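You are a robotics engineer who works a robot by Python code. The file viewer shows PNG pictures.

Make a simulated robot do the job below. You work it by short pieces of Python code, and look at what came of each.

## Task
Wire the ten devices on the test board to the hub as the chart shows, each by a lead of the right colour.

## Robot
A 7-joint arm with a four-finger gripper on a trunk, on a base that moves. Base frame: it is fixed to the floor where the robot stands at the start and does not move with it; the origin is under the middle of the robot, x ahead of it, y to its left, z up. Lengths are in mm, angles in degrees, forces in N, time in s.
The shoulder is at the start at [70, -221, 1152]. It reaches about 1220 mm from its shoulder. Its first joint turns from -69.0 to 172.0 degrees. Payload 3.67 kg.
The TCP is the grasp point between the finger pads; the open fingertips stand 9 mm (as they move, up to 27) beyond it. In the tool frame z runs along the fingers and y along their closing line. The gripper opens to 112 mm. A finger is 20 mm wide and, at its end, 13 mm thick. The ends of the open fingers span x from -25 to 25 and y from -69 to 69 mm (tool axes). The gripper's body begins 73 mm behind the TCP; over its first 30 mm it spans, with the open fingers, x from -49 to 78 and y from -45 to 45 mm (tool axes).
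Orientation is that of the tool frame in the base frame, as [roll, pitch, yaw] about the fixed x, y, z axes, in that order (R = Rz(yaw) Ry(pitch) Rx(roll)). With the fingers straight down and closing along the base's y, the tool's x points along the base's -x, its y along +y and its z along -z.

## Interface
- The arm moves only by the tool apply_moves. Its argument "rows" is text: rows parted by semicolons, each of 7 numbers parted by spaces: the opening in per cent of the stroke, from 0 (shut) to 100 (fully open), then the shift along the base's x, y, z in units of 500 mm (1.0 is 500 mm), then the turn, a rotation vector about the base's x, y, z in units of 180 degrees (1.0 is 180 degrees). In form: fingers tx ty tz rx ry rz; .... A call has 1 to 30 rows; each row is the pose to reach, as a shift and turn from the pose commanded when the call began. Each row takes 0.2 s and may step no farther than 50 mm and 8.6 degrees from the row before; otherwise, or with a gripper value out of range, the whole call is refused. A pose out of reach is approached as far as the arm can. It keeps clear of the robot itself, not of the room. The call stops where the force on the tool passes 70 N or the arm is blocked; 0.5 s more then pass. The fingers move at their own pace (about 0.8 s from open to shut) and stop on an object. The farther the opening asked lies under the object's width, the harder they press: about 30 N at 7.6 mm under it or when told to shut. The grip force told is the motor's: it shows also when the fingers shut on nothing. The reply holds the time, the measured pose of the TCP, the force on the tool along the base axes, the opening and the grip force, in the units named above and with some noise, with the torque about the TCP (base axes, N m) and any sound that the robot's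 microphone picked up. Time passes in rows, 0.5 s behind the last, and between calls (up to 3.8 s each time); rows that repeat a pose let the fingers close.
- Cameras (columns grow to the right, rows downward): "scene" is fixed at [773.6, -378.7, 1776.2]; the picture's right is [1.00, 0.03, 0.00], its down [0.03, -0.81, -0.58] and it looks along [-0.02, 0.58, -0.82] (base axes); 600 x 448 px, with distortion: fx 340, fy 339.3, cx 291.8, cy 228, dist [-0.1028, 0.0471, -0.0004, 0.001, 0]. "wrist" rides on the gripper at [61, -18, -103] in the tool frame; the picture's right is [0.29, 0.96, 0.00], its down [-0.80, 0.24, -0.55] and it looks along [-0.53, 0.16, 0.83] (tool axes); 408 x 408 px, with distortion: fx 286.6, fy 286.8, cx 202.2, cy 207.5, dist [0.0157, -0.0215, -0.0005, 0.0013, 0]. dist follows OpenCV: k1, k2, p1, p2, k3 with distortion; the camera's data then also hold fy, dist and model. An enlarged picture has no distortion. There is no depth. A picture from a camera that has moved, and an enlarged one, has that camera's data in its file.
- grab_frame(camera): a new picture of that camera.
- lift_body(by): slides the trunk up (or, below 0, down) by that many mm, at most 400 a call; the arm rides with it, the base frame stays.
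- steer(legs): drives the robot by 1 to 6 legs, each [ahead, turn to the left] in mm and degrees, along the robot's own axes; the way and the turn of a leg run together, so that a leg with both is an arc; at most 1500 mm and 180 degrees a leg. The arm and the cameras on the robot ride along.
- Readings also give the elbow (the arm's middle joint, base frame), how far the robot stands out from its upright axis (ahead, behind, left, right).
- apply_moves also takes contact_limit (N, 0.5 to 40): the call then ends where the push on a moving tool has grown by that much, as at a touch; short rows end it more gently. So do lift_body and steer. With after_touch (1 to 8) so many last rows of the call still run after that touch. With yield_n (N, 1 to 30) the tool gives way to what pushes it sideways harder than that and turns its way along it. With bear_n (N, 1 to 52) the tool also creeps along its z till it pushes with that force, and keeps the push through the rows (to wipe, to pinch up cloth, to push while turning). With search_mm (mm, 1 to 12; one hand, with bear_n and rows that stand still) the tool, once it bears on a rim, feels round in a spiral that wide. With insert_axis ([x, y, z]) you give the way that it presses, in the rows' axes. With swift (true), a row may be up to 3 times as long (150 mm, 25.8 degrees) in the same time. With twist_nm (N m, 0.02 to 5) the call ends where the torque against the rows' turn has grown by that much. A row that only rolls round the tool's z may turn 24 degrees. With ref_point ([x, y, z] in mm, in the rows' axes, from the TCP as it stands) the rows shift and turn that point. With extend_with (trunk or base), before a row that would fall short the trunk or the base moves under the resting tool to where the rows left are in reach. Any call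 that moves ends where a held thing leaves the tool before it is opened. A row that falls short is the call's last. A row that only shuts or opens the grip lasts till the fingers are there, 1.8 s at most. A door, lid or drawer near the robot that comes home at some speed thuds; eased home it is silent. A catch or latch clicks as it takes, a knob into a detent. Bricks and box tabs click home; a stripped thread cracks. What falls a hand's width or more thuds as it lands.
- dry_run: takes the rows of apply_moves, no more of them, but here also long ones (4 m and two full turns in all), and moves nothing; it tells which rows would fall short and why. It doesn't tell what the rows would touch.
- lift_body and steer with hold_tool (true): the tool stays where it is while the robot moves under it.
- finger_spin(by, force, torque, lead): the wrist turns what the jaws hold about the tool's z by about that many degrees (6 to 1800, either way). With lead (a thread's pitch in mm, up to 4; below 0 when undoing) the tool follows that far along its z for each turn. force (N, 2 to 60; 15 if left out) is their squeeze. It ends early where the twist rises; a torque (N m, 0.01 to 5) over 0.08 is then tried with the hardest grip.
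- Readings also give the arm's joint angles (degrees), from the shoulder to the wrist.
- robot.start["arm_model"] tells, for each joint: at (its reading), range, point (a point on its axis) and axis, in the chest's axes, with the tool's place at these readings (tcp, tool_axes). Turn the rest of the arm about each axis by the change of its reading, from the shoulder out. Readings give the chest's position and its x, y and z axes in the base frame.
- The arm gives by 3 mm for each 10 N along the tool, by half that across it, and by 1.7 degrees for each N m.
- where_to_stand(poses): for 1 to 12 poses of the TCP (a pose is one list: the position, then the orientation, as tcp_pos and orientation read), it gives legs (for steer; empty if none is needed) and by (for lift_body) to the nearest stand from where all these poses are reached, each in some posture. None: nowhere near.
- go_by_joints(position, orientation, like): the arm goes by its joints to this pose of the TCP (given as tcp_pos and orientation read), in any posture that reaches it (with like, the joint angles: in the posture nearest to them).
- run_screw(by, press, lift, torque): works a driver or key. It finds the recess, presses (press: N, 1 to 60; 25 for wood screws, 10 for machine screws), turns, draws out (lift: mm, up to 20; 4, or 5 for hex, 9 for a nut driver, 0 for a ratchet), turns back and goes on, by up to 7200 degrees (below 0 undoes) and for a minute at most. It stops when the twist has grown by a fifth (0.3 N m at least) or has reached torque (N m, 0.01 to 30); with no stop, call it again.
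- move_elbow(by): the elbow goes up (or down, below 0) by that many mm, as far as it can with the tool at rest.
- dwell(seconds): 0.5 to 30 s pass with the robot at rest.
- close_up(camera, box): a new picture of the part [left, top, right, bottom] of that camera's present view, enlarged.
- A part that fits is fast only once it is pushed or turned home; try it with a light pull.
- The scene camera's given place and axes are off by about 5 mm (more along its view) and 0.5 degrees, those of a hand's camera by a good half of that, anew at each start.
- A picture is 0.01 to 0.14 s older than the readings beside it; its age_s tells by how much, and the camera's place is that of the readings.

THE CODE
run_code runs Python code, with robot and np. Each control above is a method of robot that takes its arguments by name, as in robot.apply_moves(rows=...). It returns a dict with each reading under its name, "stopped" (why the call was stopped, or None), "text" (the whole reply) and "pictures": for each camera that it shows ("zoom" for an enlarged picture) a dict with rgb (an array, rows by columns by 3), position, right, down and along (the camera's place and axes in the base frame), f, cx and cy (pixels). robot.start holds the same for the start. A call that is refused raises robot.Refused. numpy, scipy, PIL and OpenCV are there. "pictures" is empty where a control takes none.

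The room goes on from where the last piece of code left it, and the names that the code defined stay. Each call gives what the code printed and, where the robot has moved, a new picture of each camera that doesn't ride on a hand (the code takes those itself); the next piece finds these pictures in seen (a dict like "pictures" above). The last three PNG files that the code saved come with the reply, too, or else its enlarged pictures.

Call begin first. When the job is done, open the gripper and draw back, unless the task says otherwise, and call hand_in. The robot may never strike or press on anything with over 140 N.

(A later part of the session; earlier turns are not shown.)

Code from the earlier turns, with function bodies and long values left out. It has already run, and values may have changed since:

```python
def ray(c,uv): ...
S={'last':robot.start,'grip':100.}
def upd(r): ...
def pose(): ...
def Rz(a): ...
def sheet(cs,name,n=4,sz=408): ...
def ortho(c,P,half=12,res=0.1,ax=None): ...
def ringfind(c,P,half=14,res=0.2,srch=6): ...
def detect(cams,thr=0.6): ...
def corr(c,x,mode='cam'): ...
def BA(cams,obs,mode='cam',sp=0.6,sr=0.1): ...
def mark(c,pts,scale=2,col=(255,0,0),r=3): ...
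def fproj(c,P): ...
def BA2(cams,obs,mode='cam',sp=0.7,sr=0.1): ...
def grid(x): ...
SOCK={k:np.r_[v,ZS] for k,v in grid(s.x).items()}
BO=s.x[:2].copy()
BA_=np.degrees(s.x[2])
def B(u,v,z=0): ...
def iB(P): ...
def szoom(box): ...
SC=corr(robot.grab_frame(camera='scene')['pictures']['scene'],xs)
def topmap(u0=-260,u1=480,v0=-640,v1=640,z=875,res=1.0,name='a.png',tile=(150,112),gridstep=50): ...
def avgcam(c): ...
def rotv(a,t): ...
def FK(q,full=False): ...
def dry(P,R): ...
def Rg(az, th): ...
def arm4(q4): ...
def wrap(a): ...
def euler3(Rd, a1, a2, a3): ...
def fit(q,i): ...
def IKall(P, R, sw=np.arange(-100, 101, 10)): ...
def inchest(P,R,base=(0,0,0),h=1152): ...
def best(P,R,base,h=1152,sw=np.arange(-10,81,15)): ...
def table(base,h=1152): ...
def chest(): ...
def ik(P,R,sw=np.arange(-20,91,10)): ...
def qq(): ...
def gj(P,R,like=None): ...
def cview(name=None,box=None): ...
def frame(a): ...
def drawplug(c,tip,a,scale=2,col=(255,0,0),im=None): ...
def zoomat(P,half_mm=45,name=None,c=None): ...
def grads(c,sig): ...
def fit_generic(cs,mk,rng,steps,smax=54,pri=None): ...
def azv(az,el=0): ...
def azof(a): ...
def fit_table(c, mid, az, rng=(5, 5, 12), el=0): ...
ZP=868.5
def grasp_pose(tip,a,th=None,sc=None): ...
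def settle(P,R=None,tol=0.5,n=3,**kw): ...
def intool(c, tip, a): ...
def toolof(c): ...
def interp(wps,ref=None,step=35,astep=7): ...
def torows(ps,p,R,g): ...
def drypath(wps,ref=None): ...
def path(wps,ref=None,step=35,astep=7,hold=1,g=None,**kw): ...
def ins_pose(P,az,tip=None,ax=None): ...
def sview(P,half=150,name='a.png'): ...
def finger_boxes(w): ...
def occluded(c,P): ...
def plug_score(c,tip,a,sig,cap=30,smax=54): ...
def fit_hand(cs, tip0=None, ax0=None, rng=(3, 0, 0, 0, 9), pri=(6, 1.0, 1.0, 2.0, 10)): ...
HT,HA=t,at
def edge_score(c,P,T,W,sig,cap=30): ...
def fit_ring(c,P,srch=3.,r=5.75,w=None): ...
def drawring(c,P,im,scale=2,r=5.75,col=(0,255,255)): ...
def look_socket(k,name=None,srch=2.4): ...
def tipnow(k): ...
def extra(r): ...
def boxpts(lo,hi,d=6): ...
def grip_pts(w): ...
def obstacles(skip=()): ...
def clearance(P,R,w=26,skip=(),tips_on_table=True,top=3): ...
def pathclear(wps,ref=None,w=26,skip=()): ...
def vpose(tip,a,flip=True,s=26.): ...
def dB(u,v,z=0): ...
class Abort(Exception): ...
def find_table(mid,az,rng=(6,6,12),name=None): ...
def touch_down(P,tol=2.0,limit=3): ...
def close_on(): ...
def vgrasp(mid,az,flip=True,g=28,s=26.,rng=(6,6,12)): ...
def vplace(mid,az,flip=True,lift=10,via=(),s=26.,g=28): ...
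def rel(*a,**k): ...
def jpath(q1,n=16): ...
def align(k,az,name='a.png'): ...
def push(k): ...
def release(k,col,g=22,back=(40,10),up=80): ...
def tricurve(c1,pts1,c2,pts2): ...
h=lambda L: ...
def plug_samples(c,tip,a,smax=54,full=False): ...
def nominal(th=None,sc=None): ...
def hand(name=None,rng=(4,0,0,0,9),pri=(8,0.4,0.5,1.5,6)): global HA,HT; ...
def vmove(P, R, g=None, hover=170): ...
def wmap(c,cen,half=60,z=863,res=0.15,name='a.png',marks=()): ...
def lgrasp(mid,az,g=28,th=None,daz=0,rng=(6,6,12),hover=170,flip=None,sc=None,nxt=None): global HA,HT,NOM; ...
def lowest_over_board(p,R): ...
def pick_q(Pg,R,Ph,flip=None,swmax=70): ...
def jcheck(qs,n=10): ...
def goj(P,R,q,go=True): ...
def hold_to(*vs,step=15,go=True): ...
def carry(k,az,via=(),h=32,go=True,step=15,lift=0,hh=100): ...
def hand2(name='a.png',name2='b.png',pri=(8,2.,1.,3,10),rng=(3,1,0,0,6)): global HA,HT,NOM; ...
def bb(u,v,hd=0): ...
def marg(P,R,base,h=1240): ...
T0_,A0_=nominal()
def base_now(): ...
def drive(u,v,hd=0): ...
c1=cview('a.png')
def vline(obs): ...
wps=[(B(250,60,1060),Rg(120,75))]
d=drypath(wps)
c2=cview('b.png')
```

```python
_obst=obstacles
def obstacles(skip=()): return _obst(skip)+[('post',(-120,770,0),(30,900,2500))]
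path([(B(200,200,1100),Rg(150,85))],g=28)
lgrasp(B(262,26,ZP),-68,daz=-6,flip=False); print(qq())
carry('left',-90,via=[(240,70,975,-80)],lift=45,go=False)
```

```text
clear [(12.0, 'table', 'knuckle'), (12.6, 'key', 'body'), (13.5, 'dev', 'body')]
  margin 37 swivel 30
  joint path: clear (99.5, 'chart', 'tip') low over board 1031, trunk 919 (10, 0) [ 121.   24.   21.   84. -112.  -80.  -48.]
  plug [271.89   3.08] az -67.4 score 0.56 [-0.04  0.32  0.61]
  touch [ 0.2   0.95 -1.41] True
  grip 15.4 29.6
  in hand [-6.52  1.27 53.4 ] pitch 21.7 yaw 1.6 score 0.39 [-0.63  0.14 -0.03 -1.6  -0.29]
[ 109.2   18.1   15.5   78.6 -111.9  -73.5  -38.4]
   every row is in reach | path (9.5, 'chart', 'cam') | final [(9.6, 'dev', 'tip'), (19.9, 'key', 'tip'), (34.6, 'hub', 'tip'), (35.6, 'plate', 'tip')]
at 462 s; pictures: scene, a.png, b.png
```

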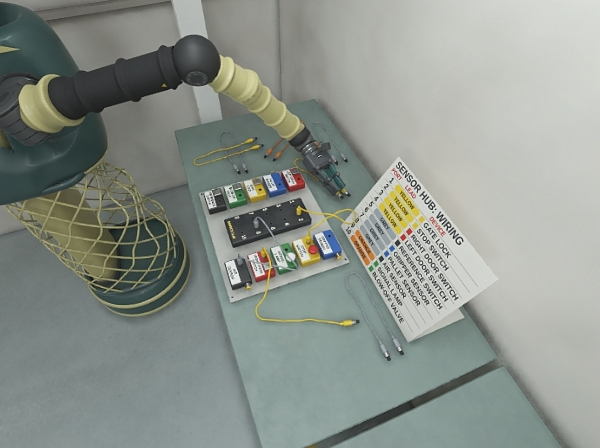

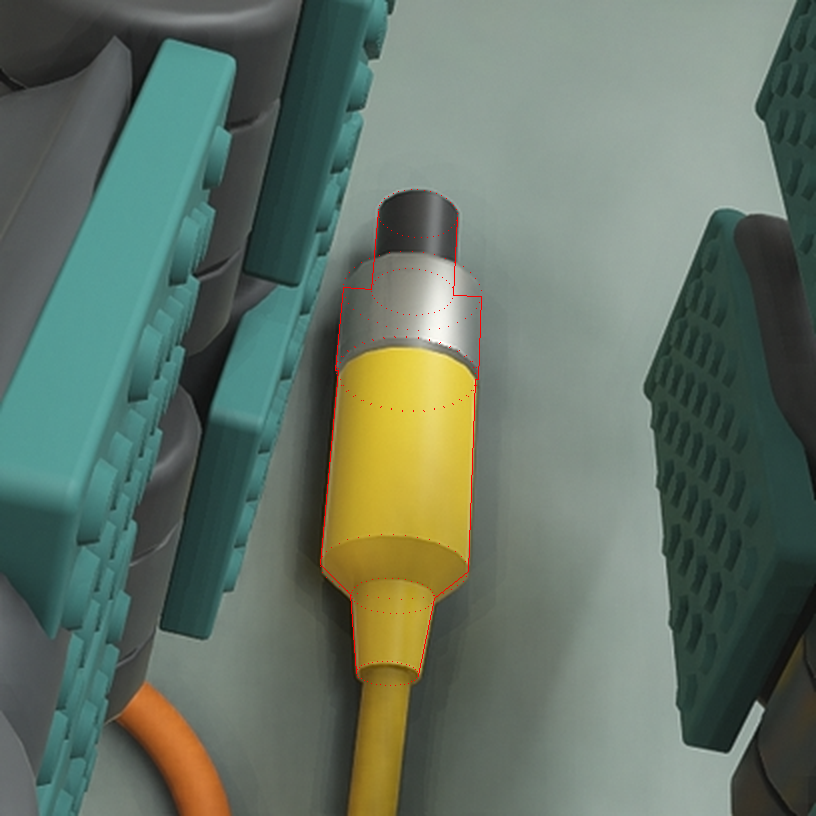

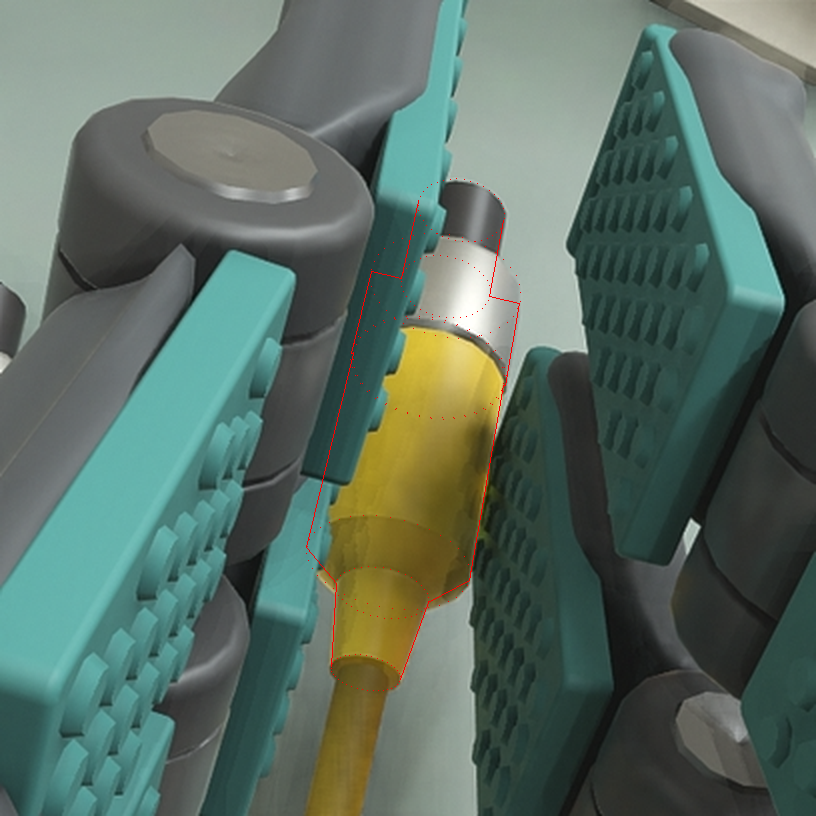

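```python
p,R=pose()
carry('left',-90,via=[(p+dB(-10,45,70),R),(195,130,990,-90)],hh=70)
s1=sview(B(220,130,900),180,'a.png'); c=cview('b.png')
```

```text
every row is in reach | path (40.5, 'key', 'box') | final [(9.6, 'dev', 'tip'), (19.9, 'key', 'tip'), (34.6, 'hub', 'tip'), (35.6, 'plate', 'tip')]
  q [113.6  55.8  48.   83.5 -51.6 -63.  -79.7] F [0.0, 0.5, -0.8]
at 469 s; pictures: scene, a.png, b.png
```

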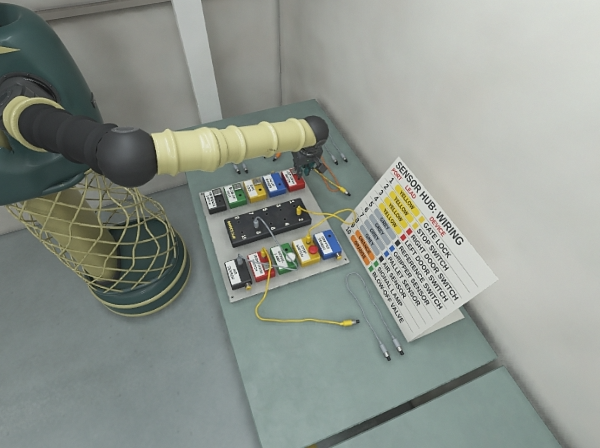

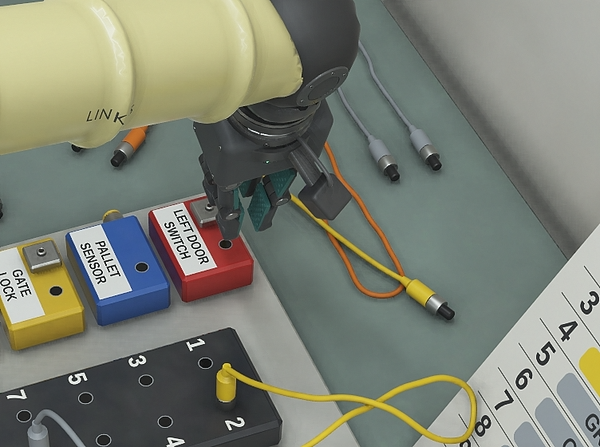

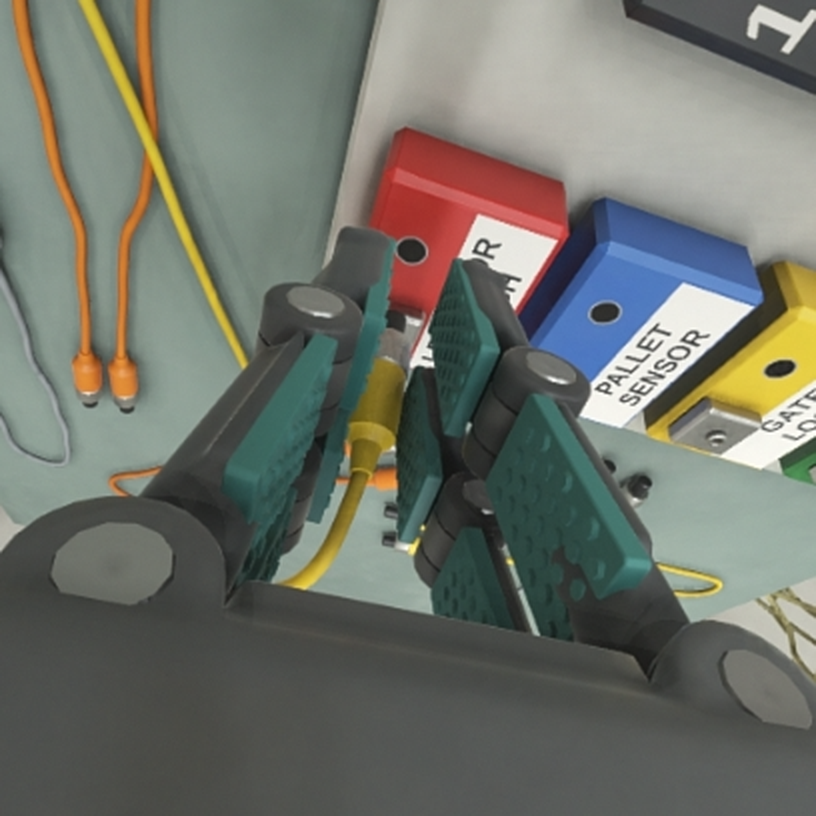

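```python
align('left',-90); push('left'); release('left','yellow',up=110)
def park(u=-150,v=250,z=1200,az=-120):
    p,R=pose(); wps=[(np.r_[p[:2],max(p[2],1090)],R),(B(u,v,z),Rg(az,90))]; d=drypath(wps); cl=pathclear(wps,None,35)
    if 'every' in d and cl[0]>30: path(wps,g=28)
    else: print('no park',d[:120],cl)
park(-100,450,1200)
M=topmap(-50,440,-100,420,z=ZP,res=0.55,name='b.png',tile=(110,82))
```

```text
in hand [-6.29  1.04 53.21] pitch 22.0 yaw 1.3 score 0.43 [-0.72  0.22 -0.06 -1.3   0.03]
  ring [-0.99 -0.38] s 0.71 vis 0.58 tip [-0.88  0.76 23.62]
  ring [-0.87  0.06] s 0.70 vis 0.52 tip [ 0.44 -1.57 12.9 ]
  ring [-0.83 -0.07] s 0.57 vis 0.55 tip [ 0.69 -0.48  8.66]
  ring [-1.1  -0.22] s 0.55 vis 0.48 tip [-1.01  1.25  5.68]
  ring [-0.96  0.06] s 0.51 vis 0.52 tip [ 0.79 -0.5   5.97]
  first contact [-0.39  0.7  -5.42] [-1.3, 1.0, 0.8]
   push [-0.43  0.75 -5.61] [-0.67, -0.62, 5.7]
   push [-0.   -0.49 -6.47] [-1.42, -1.95, 8.2]
   push [ 0.32 -0.7  -7.37] [-2.1, -1.76, 10.28]
   ['heard: snap']
   push [  0.02   0.6  -10.67] [-1.6, -0.12, 9.04]
   push [ -0.08   0.6  -11.07] [-1.38, -1.38, 12.95]
   push [ -0.16   0.65 -11.13] [-2.34, -2.43, 16.52]
  pull [-1.42, 2.69, -4.57] rise -0.0
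  out [-0.6, 0.4, 0.8] ['2', '8', 'air', 'left', 'right', 'stop']
at 496 s; pictures: scene, a.png, b.png
```

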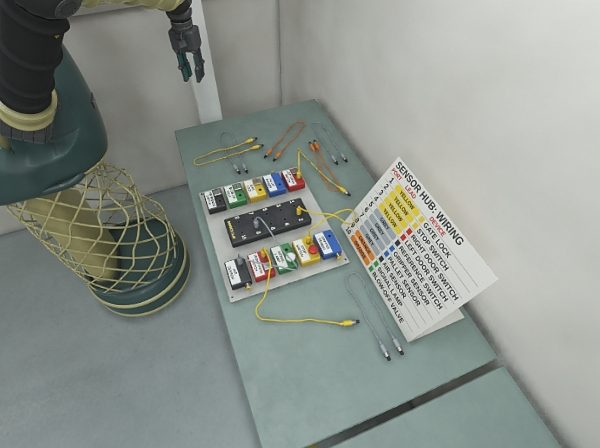

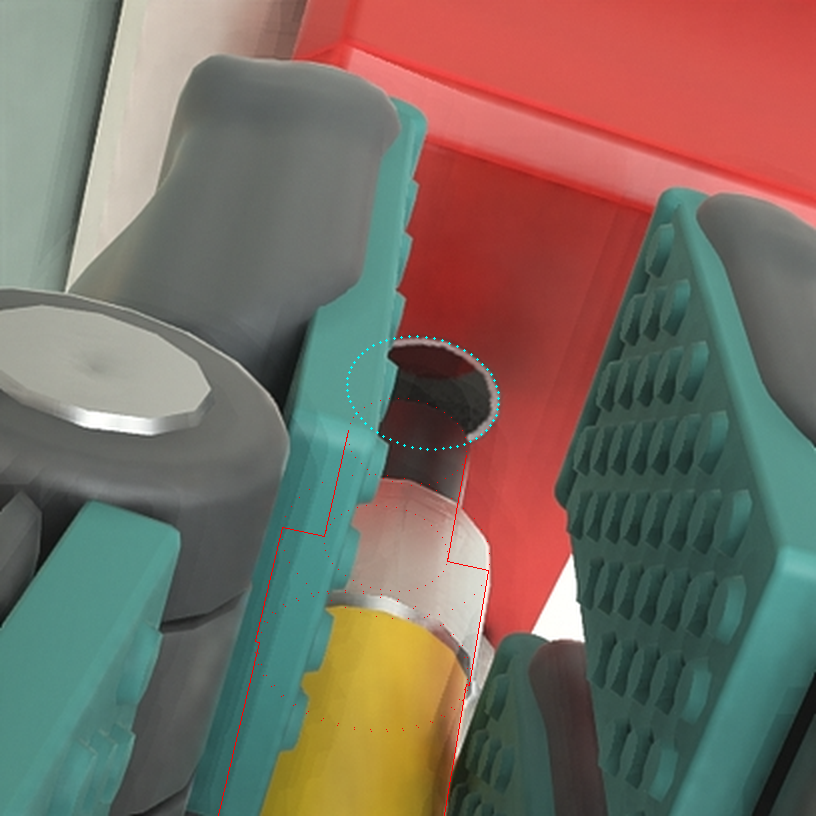

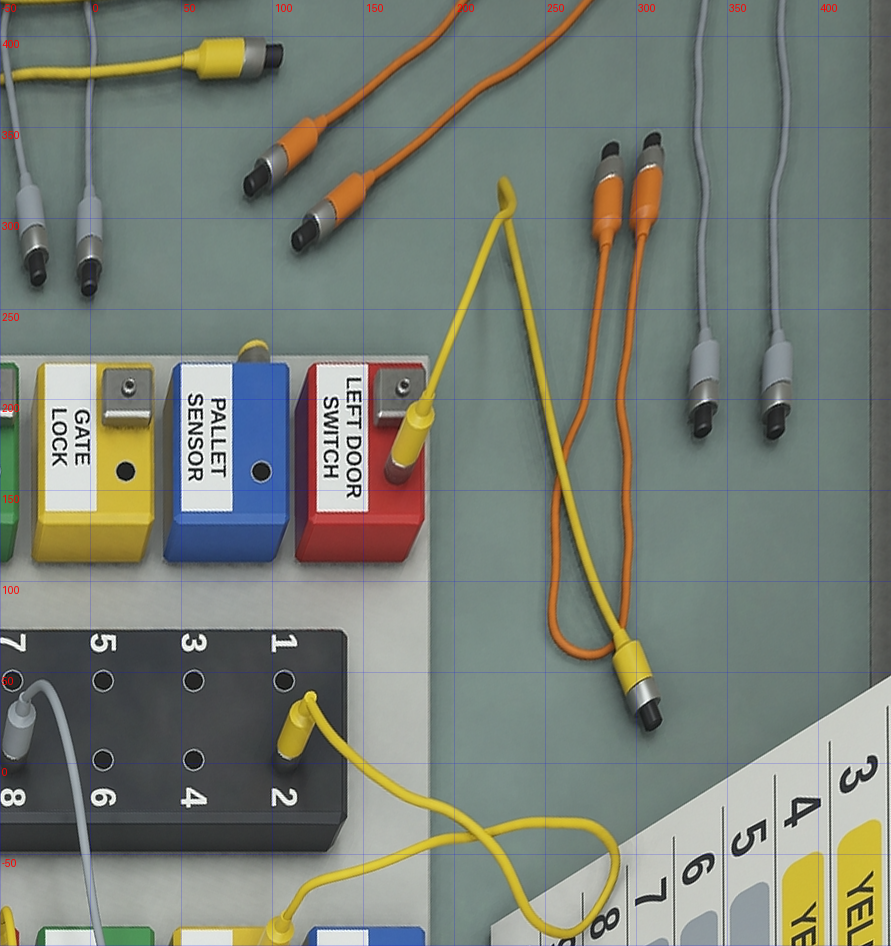

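```python
lgrasp(B(300,43,ZP),-67,flip=False); print(qq())
p,R=pose()
VIA=[(p+dB(-10,35,75),R),(200,70,1005,-125),(110,10,1005,-150)]
carry('4',-150,via=VIA,go=False)
```

```text
clear [(12.0, 'table', 'knuckle'), (30.8, 'key', 'body'), (31.5, 'dev', 'body')]
  margin 41 swivel 30
  joint path: clear (92.2, 'plugtop left', 'tip') low over board 1026, trunk 561 (0, 0) [ 120.   23.   22.   82. -116.  -75.  -51.]
  plug [308.61  22.05] az -69.1 score 0.58 [-2.33  0.63 -2.05]
  touch [-0.64  1.02 -1.81] True
  grip 14.3 29.9
  in hand [-6.85  0.2  52.65] pitch 21.9 yaw -0.4 score 0.35 [-1.46 -0.    0.12  0.37 -0.11]
[ 107.7   16.6   16.7   74.6 -113.3  -70.8  -41.5]
   every row is in reach | path (31.7, 'plugtop 2', 'tip') | final [(2.3, 'hub', 'tip'), (21.4, 'plugtop 8', 'prox'), (23.9, 'plug 8', 'knuckle'), (24.3, 'plug 2', 'tip')]
at 508 s; pictures: scene, a.png, b.png
```

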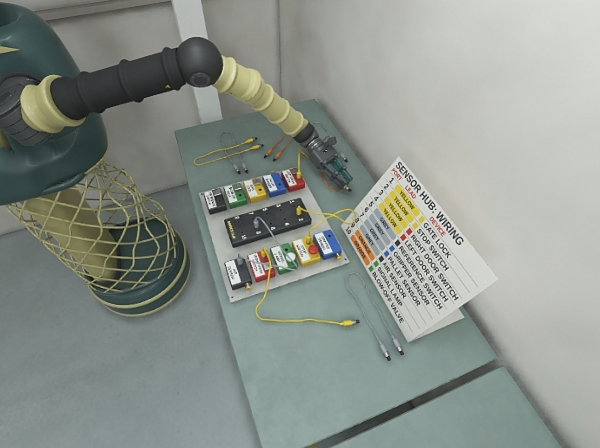

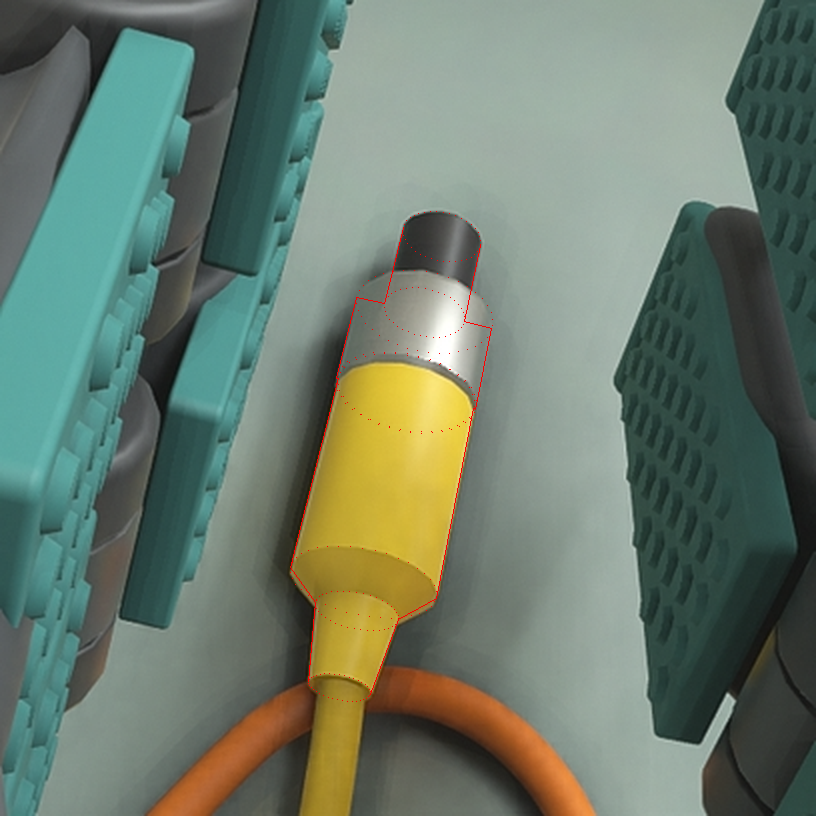

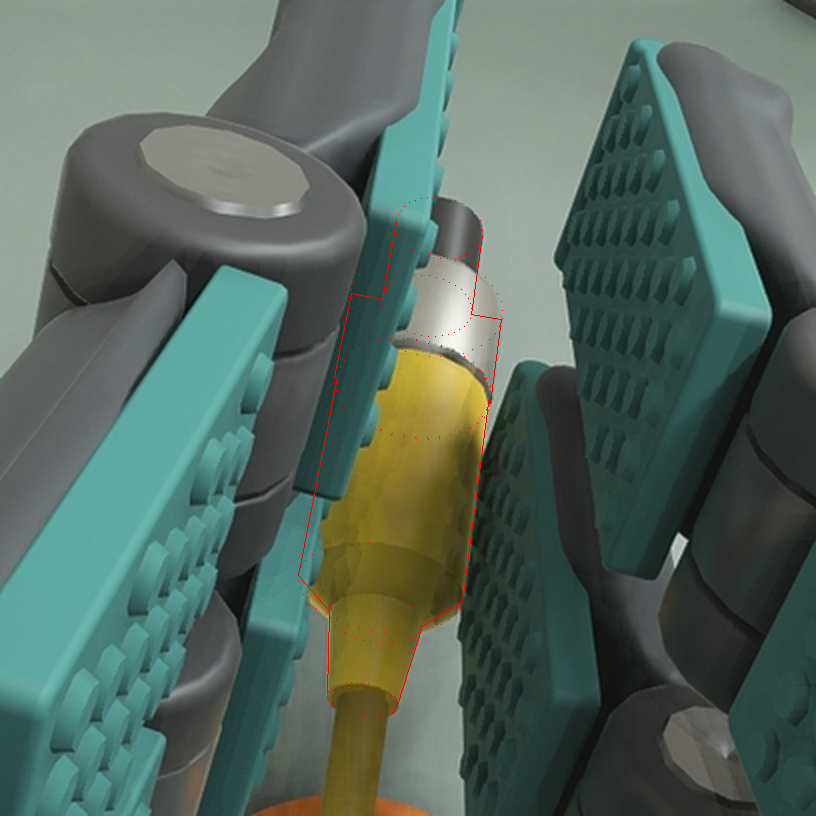

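```python
p,R=pose()
for az in (-90,-100,-110,-120): print(az,clearance(*ins_pose(SOCK['4']-[0,0,10],az,HT,HA),25,top=4))
VIA=[(p+dB(-10,35,75),R),(195,70,1005,-120),(110,15,1005,-110)]
carry('4',-105,via=VIA)
s1=sview(B(140,50,920),180,'a.png'); c=cview('b.png')
```

```text
-90 [(3.7, 'hub', 'tip'), (9.2, 'plugtop 2', 'knuckle'), (14.5, 'plug 2', 'tip'), (35.2, 'plate', 'tip')]
-100 [(2.5, 'hub', 'tip'), (12.6, 'plugtop 2', 'knuckle'), (13.8, 'plug 2', 'tip'), (35.2, 'plate', 'tip')]
-110 [(2.5, 'hub', 'tip'), (13.8, 'plug 2', 'tip'), (17.3, 'plugtop 2', 'tip'), (35.2, 'plate', 'tip')]
-120 [(2.5, 'hub', 'tip'), (14.6, 'plug 2', 'tip'), (18.3, 'plugtop 2', 'tip'), (35.2, 'plate', 'tip')]
   every row is in reach | path (25.0, 'plugtop 2', 'tip') | final [(2.5, 'hub', 'tip'), (13.7, 'plug 2', 'tip'), (15.2, 'plugtop 2', 'knuckle'), (35.2, 'plate', 'tip')]
  q [121.6  75.6  44.9  90.5 -61.1 -67.6 -71.1] F [-0.1, 0.2, 0.1]
at 520 s; pictures: scene, a.png, b.png
```

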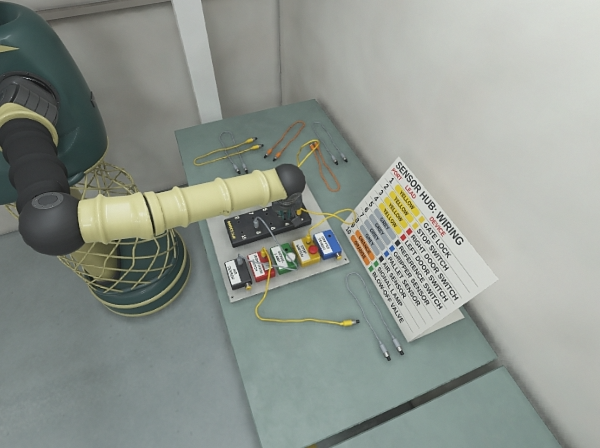

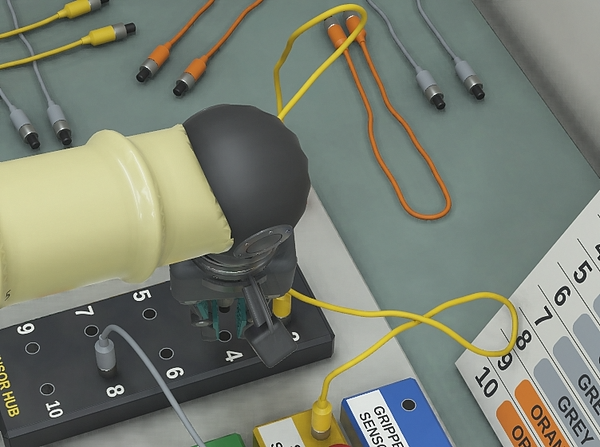

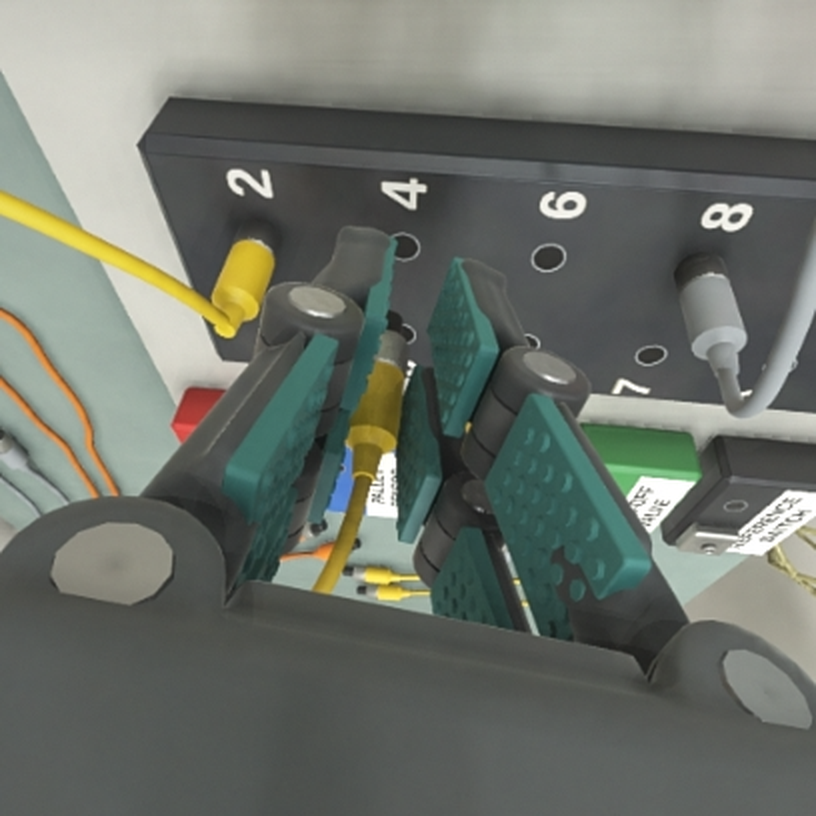

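```python
align('4',-105); push('4'); release('4','yellow',up=130)
s1=sview(B(100,50,920),200,'b.png'); c=cview('c.png')
```

```text
in hand [-6.72  0.17 52.51] pitch 22.2 yaw -0.4 score 0.37 [-1.53  0.    0.11  0.4   0.18]
  ring [-0.74  0.71] s 0.75 vis 0.47 tip [-0.16 -0.94 22.82]
  ring [ 0.03 -0.67] s 0.74 vis 0.45 tip [-0.5   1.48  9.69]
  ring [-0.03 -0.07] s 0.68 vis 0.48 tip [ 0.93 -0.75  9.04]
  ring [-0.62  0.48] s 0.64 vis 0.40 tip [-0.11 -0.02  6.59]
  first contact [ 0.02  0.57 -5.14] [-0.8, -1.1, 2.5]
   push [ 0.11  0.62 -5.25] [0.86, 0.88, 5.77]
   push [-0.3   0.63 -6.95] [1.86, -1.26, 8.66]
   ['heard: snap']
   push [-0.73  0.5  -9.65] [-0.17, -1.45, 9.32]
   push [  0.48   0.49 -12.56] [1.57, -1.53, 9.6]
   push [  0.36   0.53 -12.57] [1.55, -1.19, 14.11]
  pull [0.95, 2.55, -4.84] rise 0.0
  out [-0.1, -0.7, -0.8] ['2', '4', '8', 'air', 'left', 'right', 'stop']
at 542 s; pictures: scene, a.png, b.png, c.png
```

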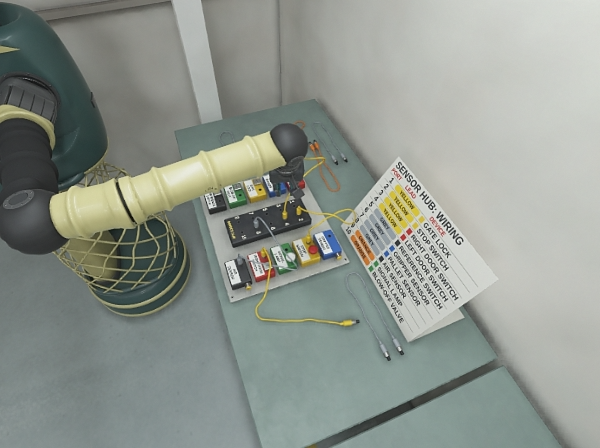

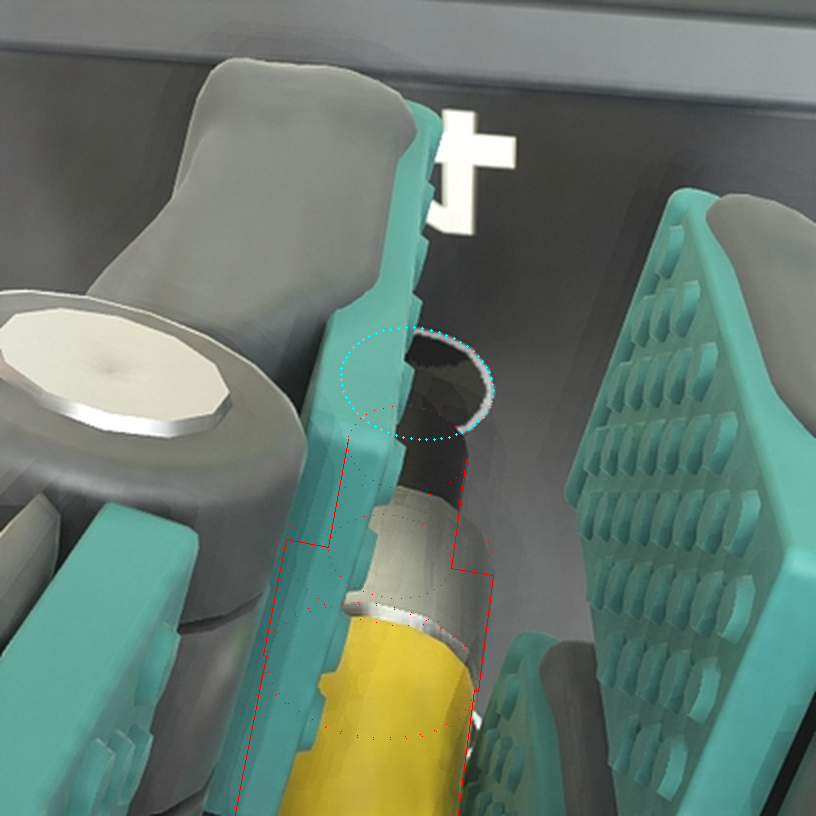

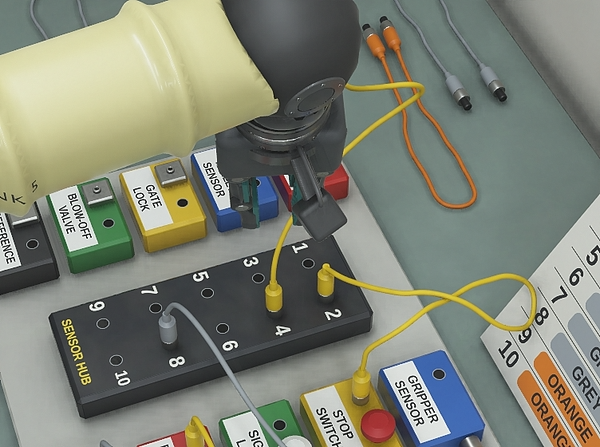

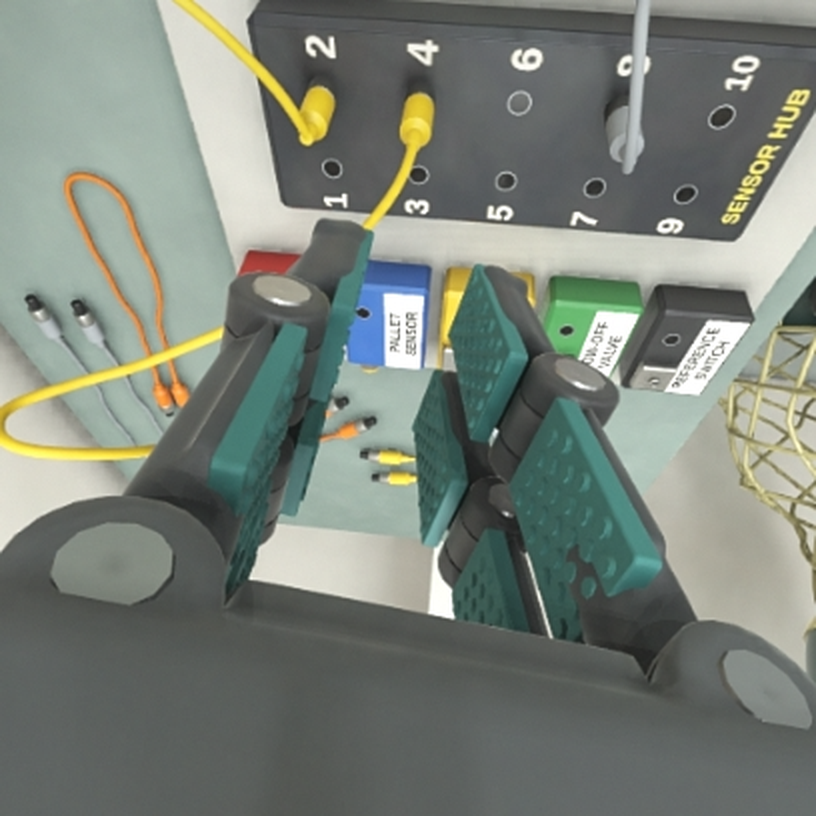

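```python
tricurve(c,h([(413,150),(400,190),(372,225),(220,333),(130,368),(40,395),(2,425),(40,452),(140,452)]),s1,[(273,285),(275,255),(290,220),(315,185),(345,152),(380,122),(410,102),(424,88),(410,84),(380,88),(345,86)])
rel((0,0,130)); park(-100,450,1220)
s2=sview(B(150,60,950),160,'a.png')
M=topmap(-230,440,200,620,z=ZP,res=0.6,name='b.png',tile=(110,82))
```

```text
(206.5, 75.0) [  13. -259. 1343.] 0.03
(200.0, 95.0) [ 46. -35. 998.] 0.05
(186.0, 112.5) [  55.  -33. 1016.] 0.15
(110.0, 166.5) [ 105.  -11. 1055.] 0.05
(65.0, 184.0) [ -26. -242. 1245.] 0.02
(20.0, 197.5) [ 178.   15. 1072.] 0.02
(1.0, 212.5) [ -16. -213. 1214.] 0.01
(20.0, 226.0) [ -21. -226. 1219.] 0.06
(70.0, 226.0) [ 147.   43. 1077.] 0.03
at 549 s; pictures: scene, a.png, b.png
```

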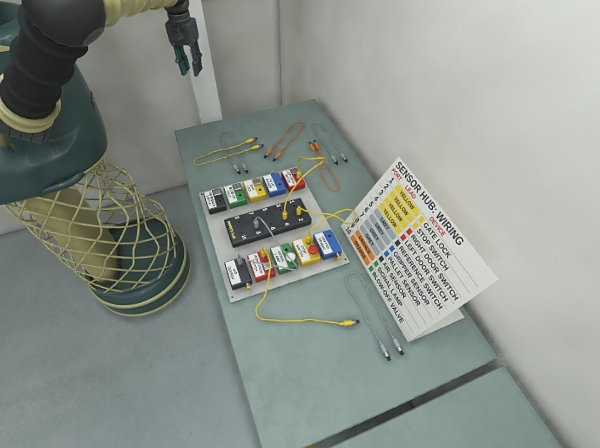

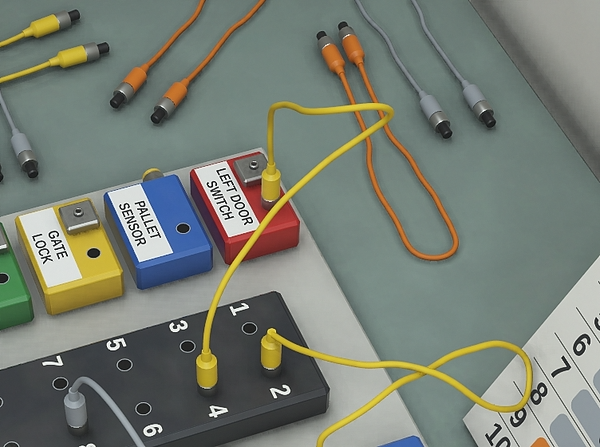

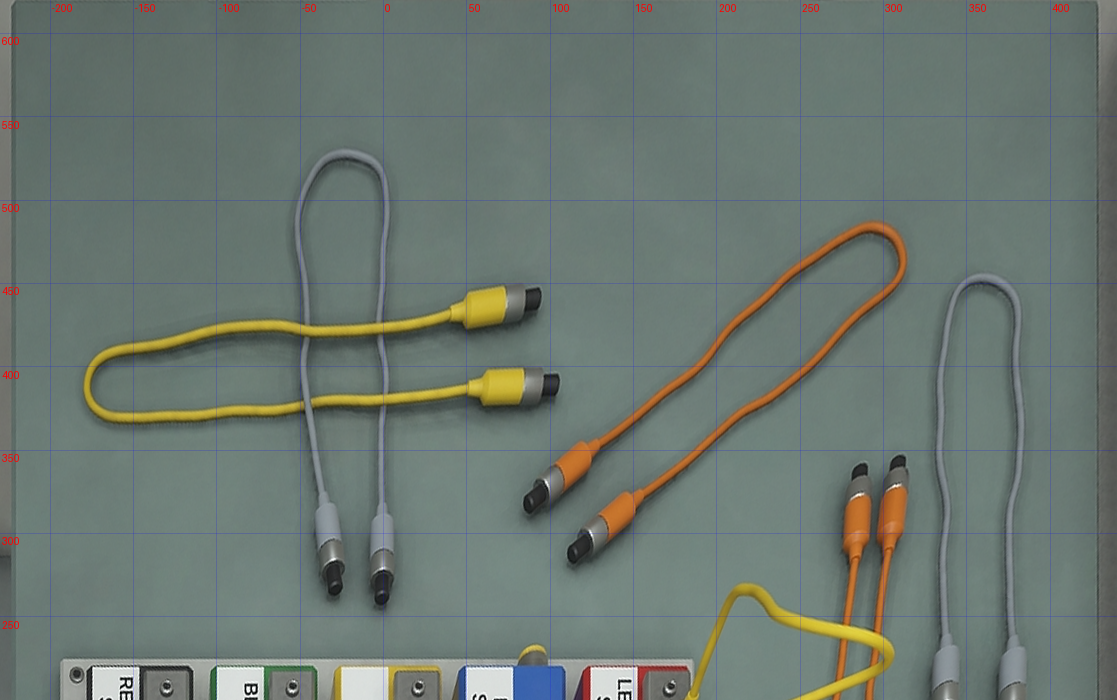

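```python
SOFT=[((30,-55,800),(220,150,1085))]
def softclear(p,R):
    X,L=grip_pts(35); Q=((X@R.T+p)-np.r_[BO,0])@Rz(BA_); m=1e9
    for lo,hi in SOFT:
        d=np.maximum(np.array(lo)-Q,Q-np.array(hi)); m=min(m,(np.linalg.norm(np.maximum(d,0),axis=1)+np.minimum(d.max(1),0)).min())
    return m
_lob=lowest_over_board
def lowest_over_board(p,R):
    return _lob(p,R) if softclear(p,R)>10 else 900.
wps=[(B(-25,400,1000),Rg(-90,80))]; d=drypath(wps); print(d)
if 'every' in d: path(wps,g=100,hold=2)
z=zoomat(B(-25,400,863),50,'a.png'); c=cview('b.png')
wmap(z,(-25,400),50,res=0.125,name='c.png')
```

```text
every row is in reach
at 551 s; pictures: scene, a.png, b.png, c.png
```

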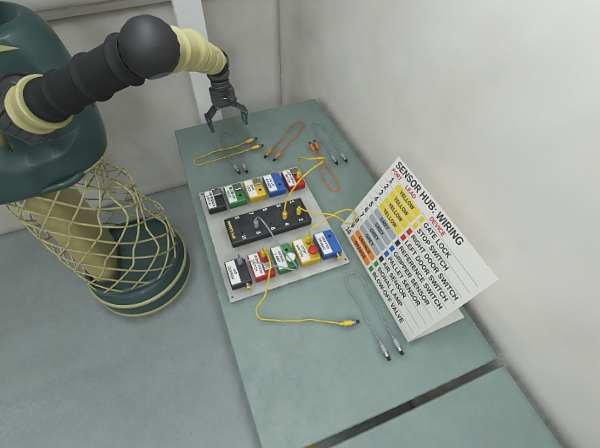

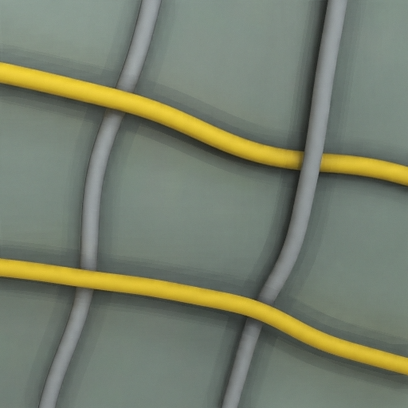

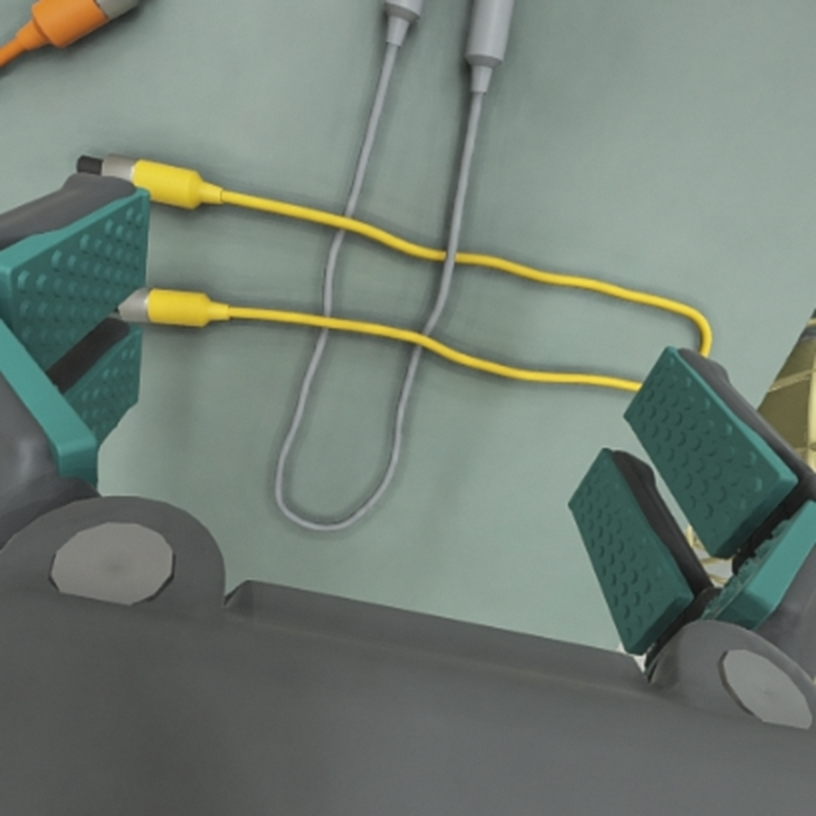

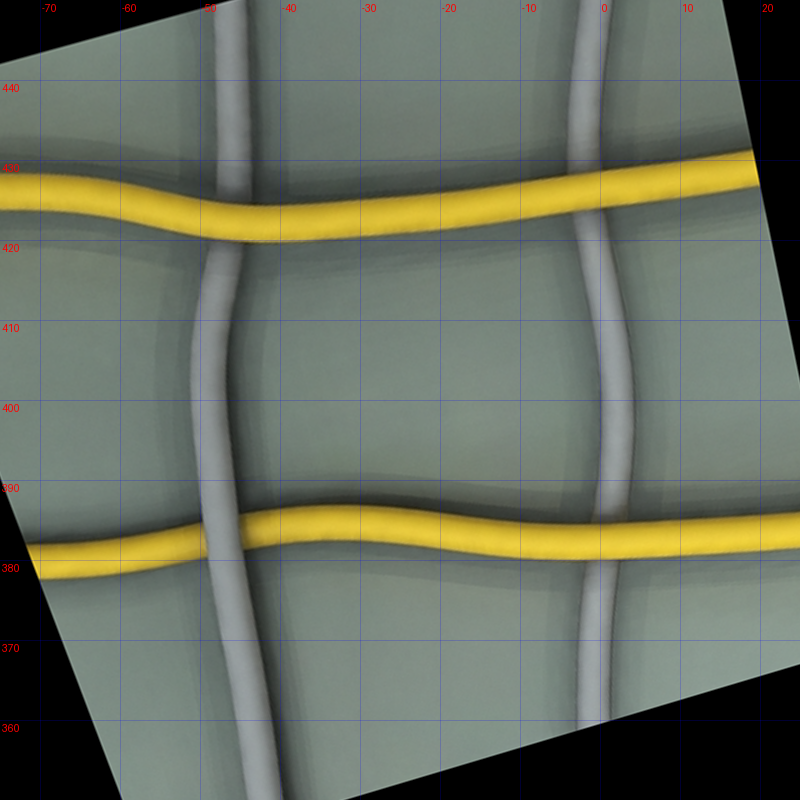

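```python
P,R=grasp_pose(B(81,388,ZP)+azv(3)*25,azv(3)); print(clearance(P,R,31))
for o in ik(P,R): print(int(o[0]),o[1],o[2].round())
print(qq())
for az in (-90,-135,180,0):
    P2,R2=ins_pose(SOCK['gate'],az,T0_,A0_); s=ik(P2,R2); print(az,clearance(P2-[0,0,10],R2,25),[(int(o[0]),int(o[1]),o[2].round().astype(int).tolist()) for o in s if o[2][5]>0][:1],[(int(o[0]),int(o[1]),o[2].round().astype(int).tolist()) for o in s if o[2][5]<0][:1])
```

```text
[(12.0, 'table', 'knuckle'), (119.1, 'plate', 'body'), (136.0, 'nose', 'knuckle')]
17 30 [113.  19.  20. 127.  -2.  77. 152.]
17 40 [110.  27.  26. 127.  -3.  76. 143.]
17 50 [105.  34.  34. 127.  -5.  76. 133.]
17 60 [ 98.  41.  43. 127.  -6.  75. 124.]
17 70 [ 89.  47.  54. 127.  -8.  74. 114.]
17 80 [ 78.  51.  68. 127.  -9.  72. 105.]
17 90 [ 64.  53.  84. 127.  -9.  71.  95.]
10 20 [116.  11.  14. 127.   0.  77. 162.]
1 -10 [ 119.  -15.   -2.  127.    5.   75. -170.]
0 10 [118.   2.   8. 127.   2.  77. 171.]
[122.8  33.   47.2 118.5 -77.9 -67.6 -18.2]
-90 [(10.7, 'dev', 'tip'), (20.9, 'key', 'tip'), (34.7, 'hub', 'tip')] [(40, 70, [120, 70, 42, 104, 118, 61, 108])] [(40, 70, [120, 70, 42, 104, -62, -61, -72])]
-135 [(3.8, 'dev', 'tip'), (13.2, 'key', 'tip'), (29.0, 'hub', 'tip')] [(28, -10, [136, 11, -25, 116, -109, 33, 44])] [(28, -10, [136, 11, -25, 116, 71, -33, -136])]
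180 [(3.8, 'dev', 'tip'), (5.9, 'key', 'tip'), (36.8, 'plate', 'tip')] [(19, -20, [135, -2, -26, 124, -71, 27, 60])] [(19, -20, [135, -2, -26, 124, 109, -27, -120])]
0 [(3.8, 'dev', 'tip'), (9.0, 'key', 'tip'), (36.8, 'plate', 'tip')] [(39, 50, [121, 46, 31, 94, 124, 76, 25])] [(23, 70, [106, 56, 58, 94, -70, -89, -149])]
at 551 s; pictures: none, as the robot has not moved
```

```python
SC_=31.
path([(B(0,400,1090),Rg(-60,80))],g=28)
lgrasp(B(81,388,ZP),3); print(qq())
def lowpose(u,v,z,az,pitch=0):  # plug tip at (u,v,z), pointing along az, pitched down
    R=Rg(az,np.degrees(np.arctan2(HA[0],HA[2]))+pitch); return B(u,v,z)-R@HT,R
SW=[lowpose(85,310,900,-17),lowpose(55,250,925,-32),lowpose(30,205,945,-45,10)]
hold_to(*SW,go=False)
carry('gate',-90,via=SW+[lowpose(20,170,965,-75,50)],hh=60,go=False)
```

```text
clear [(12.0, 'table', 'knuckle'), (119.1, 'plate', 'body'), (135.8, 'nose', 'knuckle')]
  margin 17 swivel 30
  joint path: clear (146.6, 'post', 'tip') low over board 2000, trunk 592 (0, 0) [135.  21.  20. 135.   9.  65. 148.]
  plug [102.54 391.2 ] az 5.7 score 0.56 [-3.29  0.9   2.67]
  touch [ 0.59  0.44 -0.01] True
  grip 15.0 29.5
  in hand [-7.01  0.44 54.07] pitch 20.7 yaw -0.1 score 0.37 [-0.69  0.07  0.2   0.1  -1.32]
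[115.6  23.5  21.  128.7  -4.3  73.8 147.7]
   every row is in reach (38.2, 'table', 'knuckle')
   every row is in reach | path (38.2, 'table', 'knuckle') | final [(11.1, 'dev', 'tip'), (20.6, 'key', 'tip'), (34.7, 'hub', 'tip'), (37.4, 'plate', 'tip')]
at 570 s; pictures: scene, a.png, b.png
```

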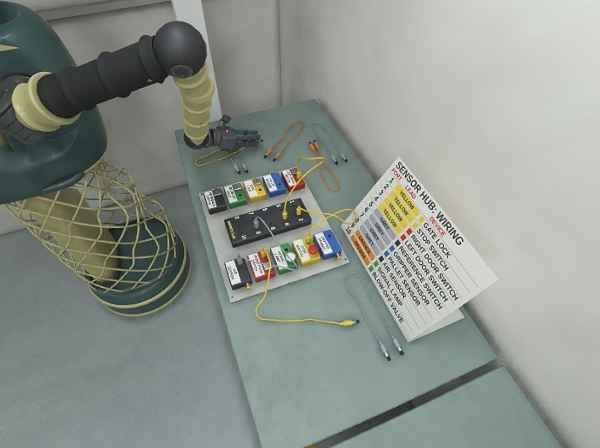

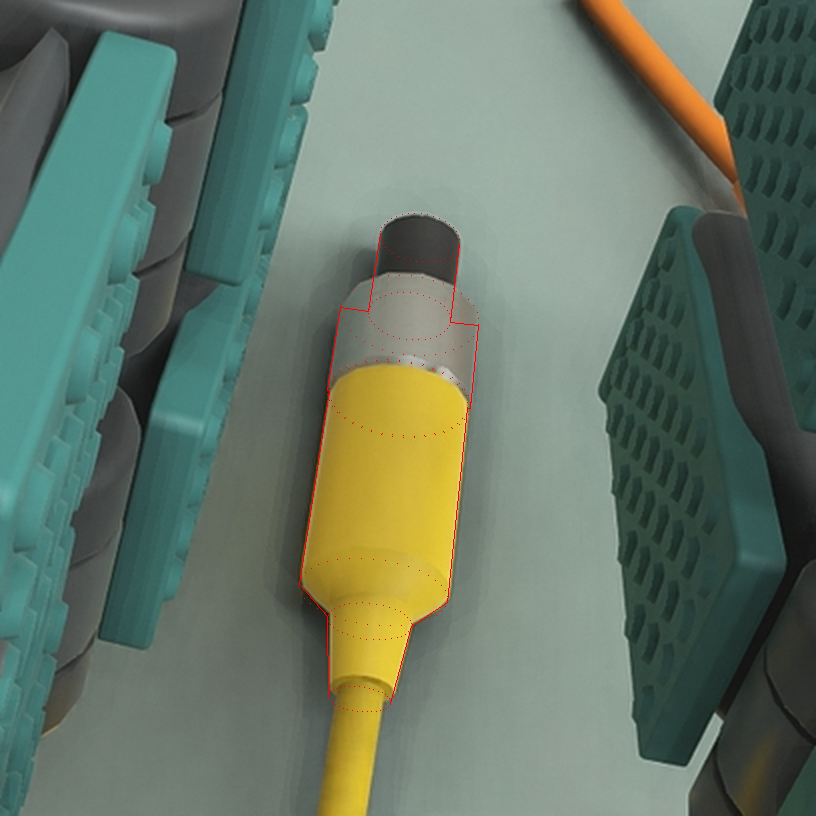

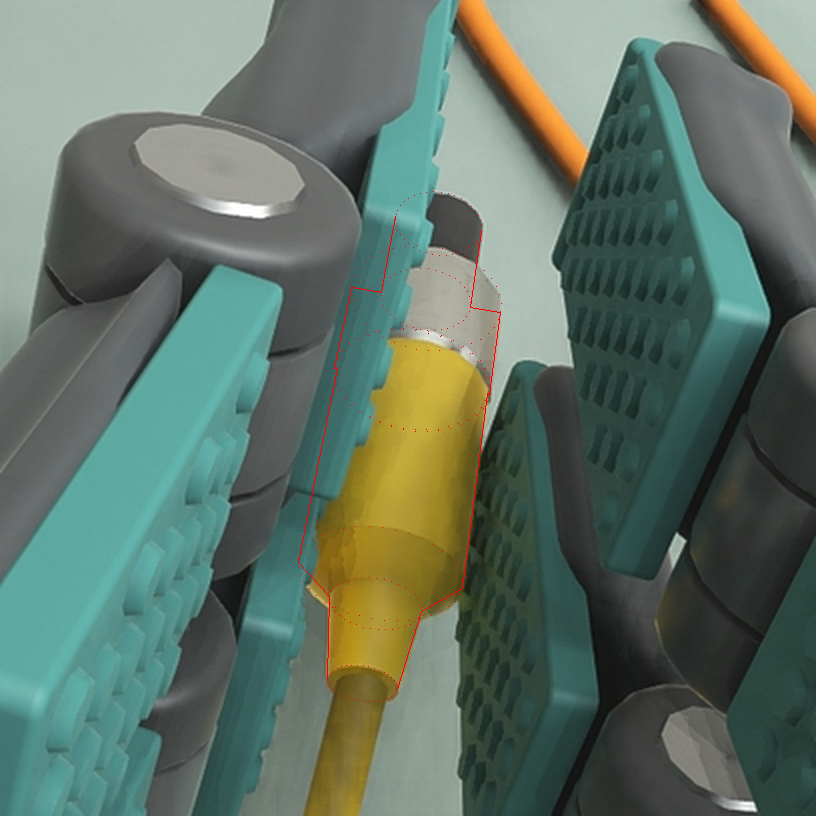

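```python
hold_to(*SW[:2],step=8); s1=sview(B(-30,350,880),170,'a.png')
hold_to(SW[2],step=8); s1=sview(B(-30,350,880),170,'b.png')
hold_to(lowpose(20,170,965,-75,50),step=10); s1=sview(B(-30,350,880),170,'c.png')
```

```text
every row is in reach (38.2, 'table', 'knuckle')
  q [115.   28.1  27.6 131.8  26.5  96.5 151.7] F [0.1, 0.3, -0.6]
   every row is in reach (41.3, 'key', 'tip')
  q [120.4  35.5  31.9 132.   42.8  92.2 147.3] F [0.3, 0.4, -0.3]
   every row is in reach (48.0, 'key', 'tip')
  q [125.7  53.   43.2 117.1  86.1  78.6 132.3] F [-0.6, 0.4, -1.0]
at 582 s; pictures: scene, a.png, b.png, c.png
```

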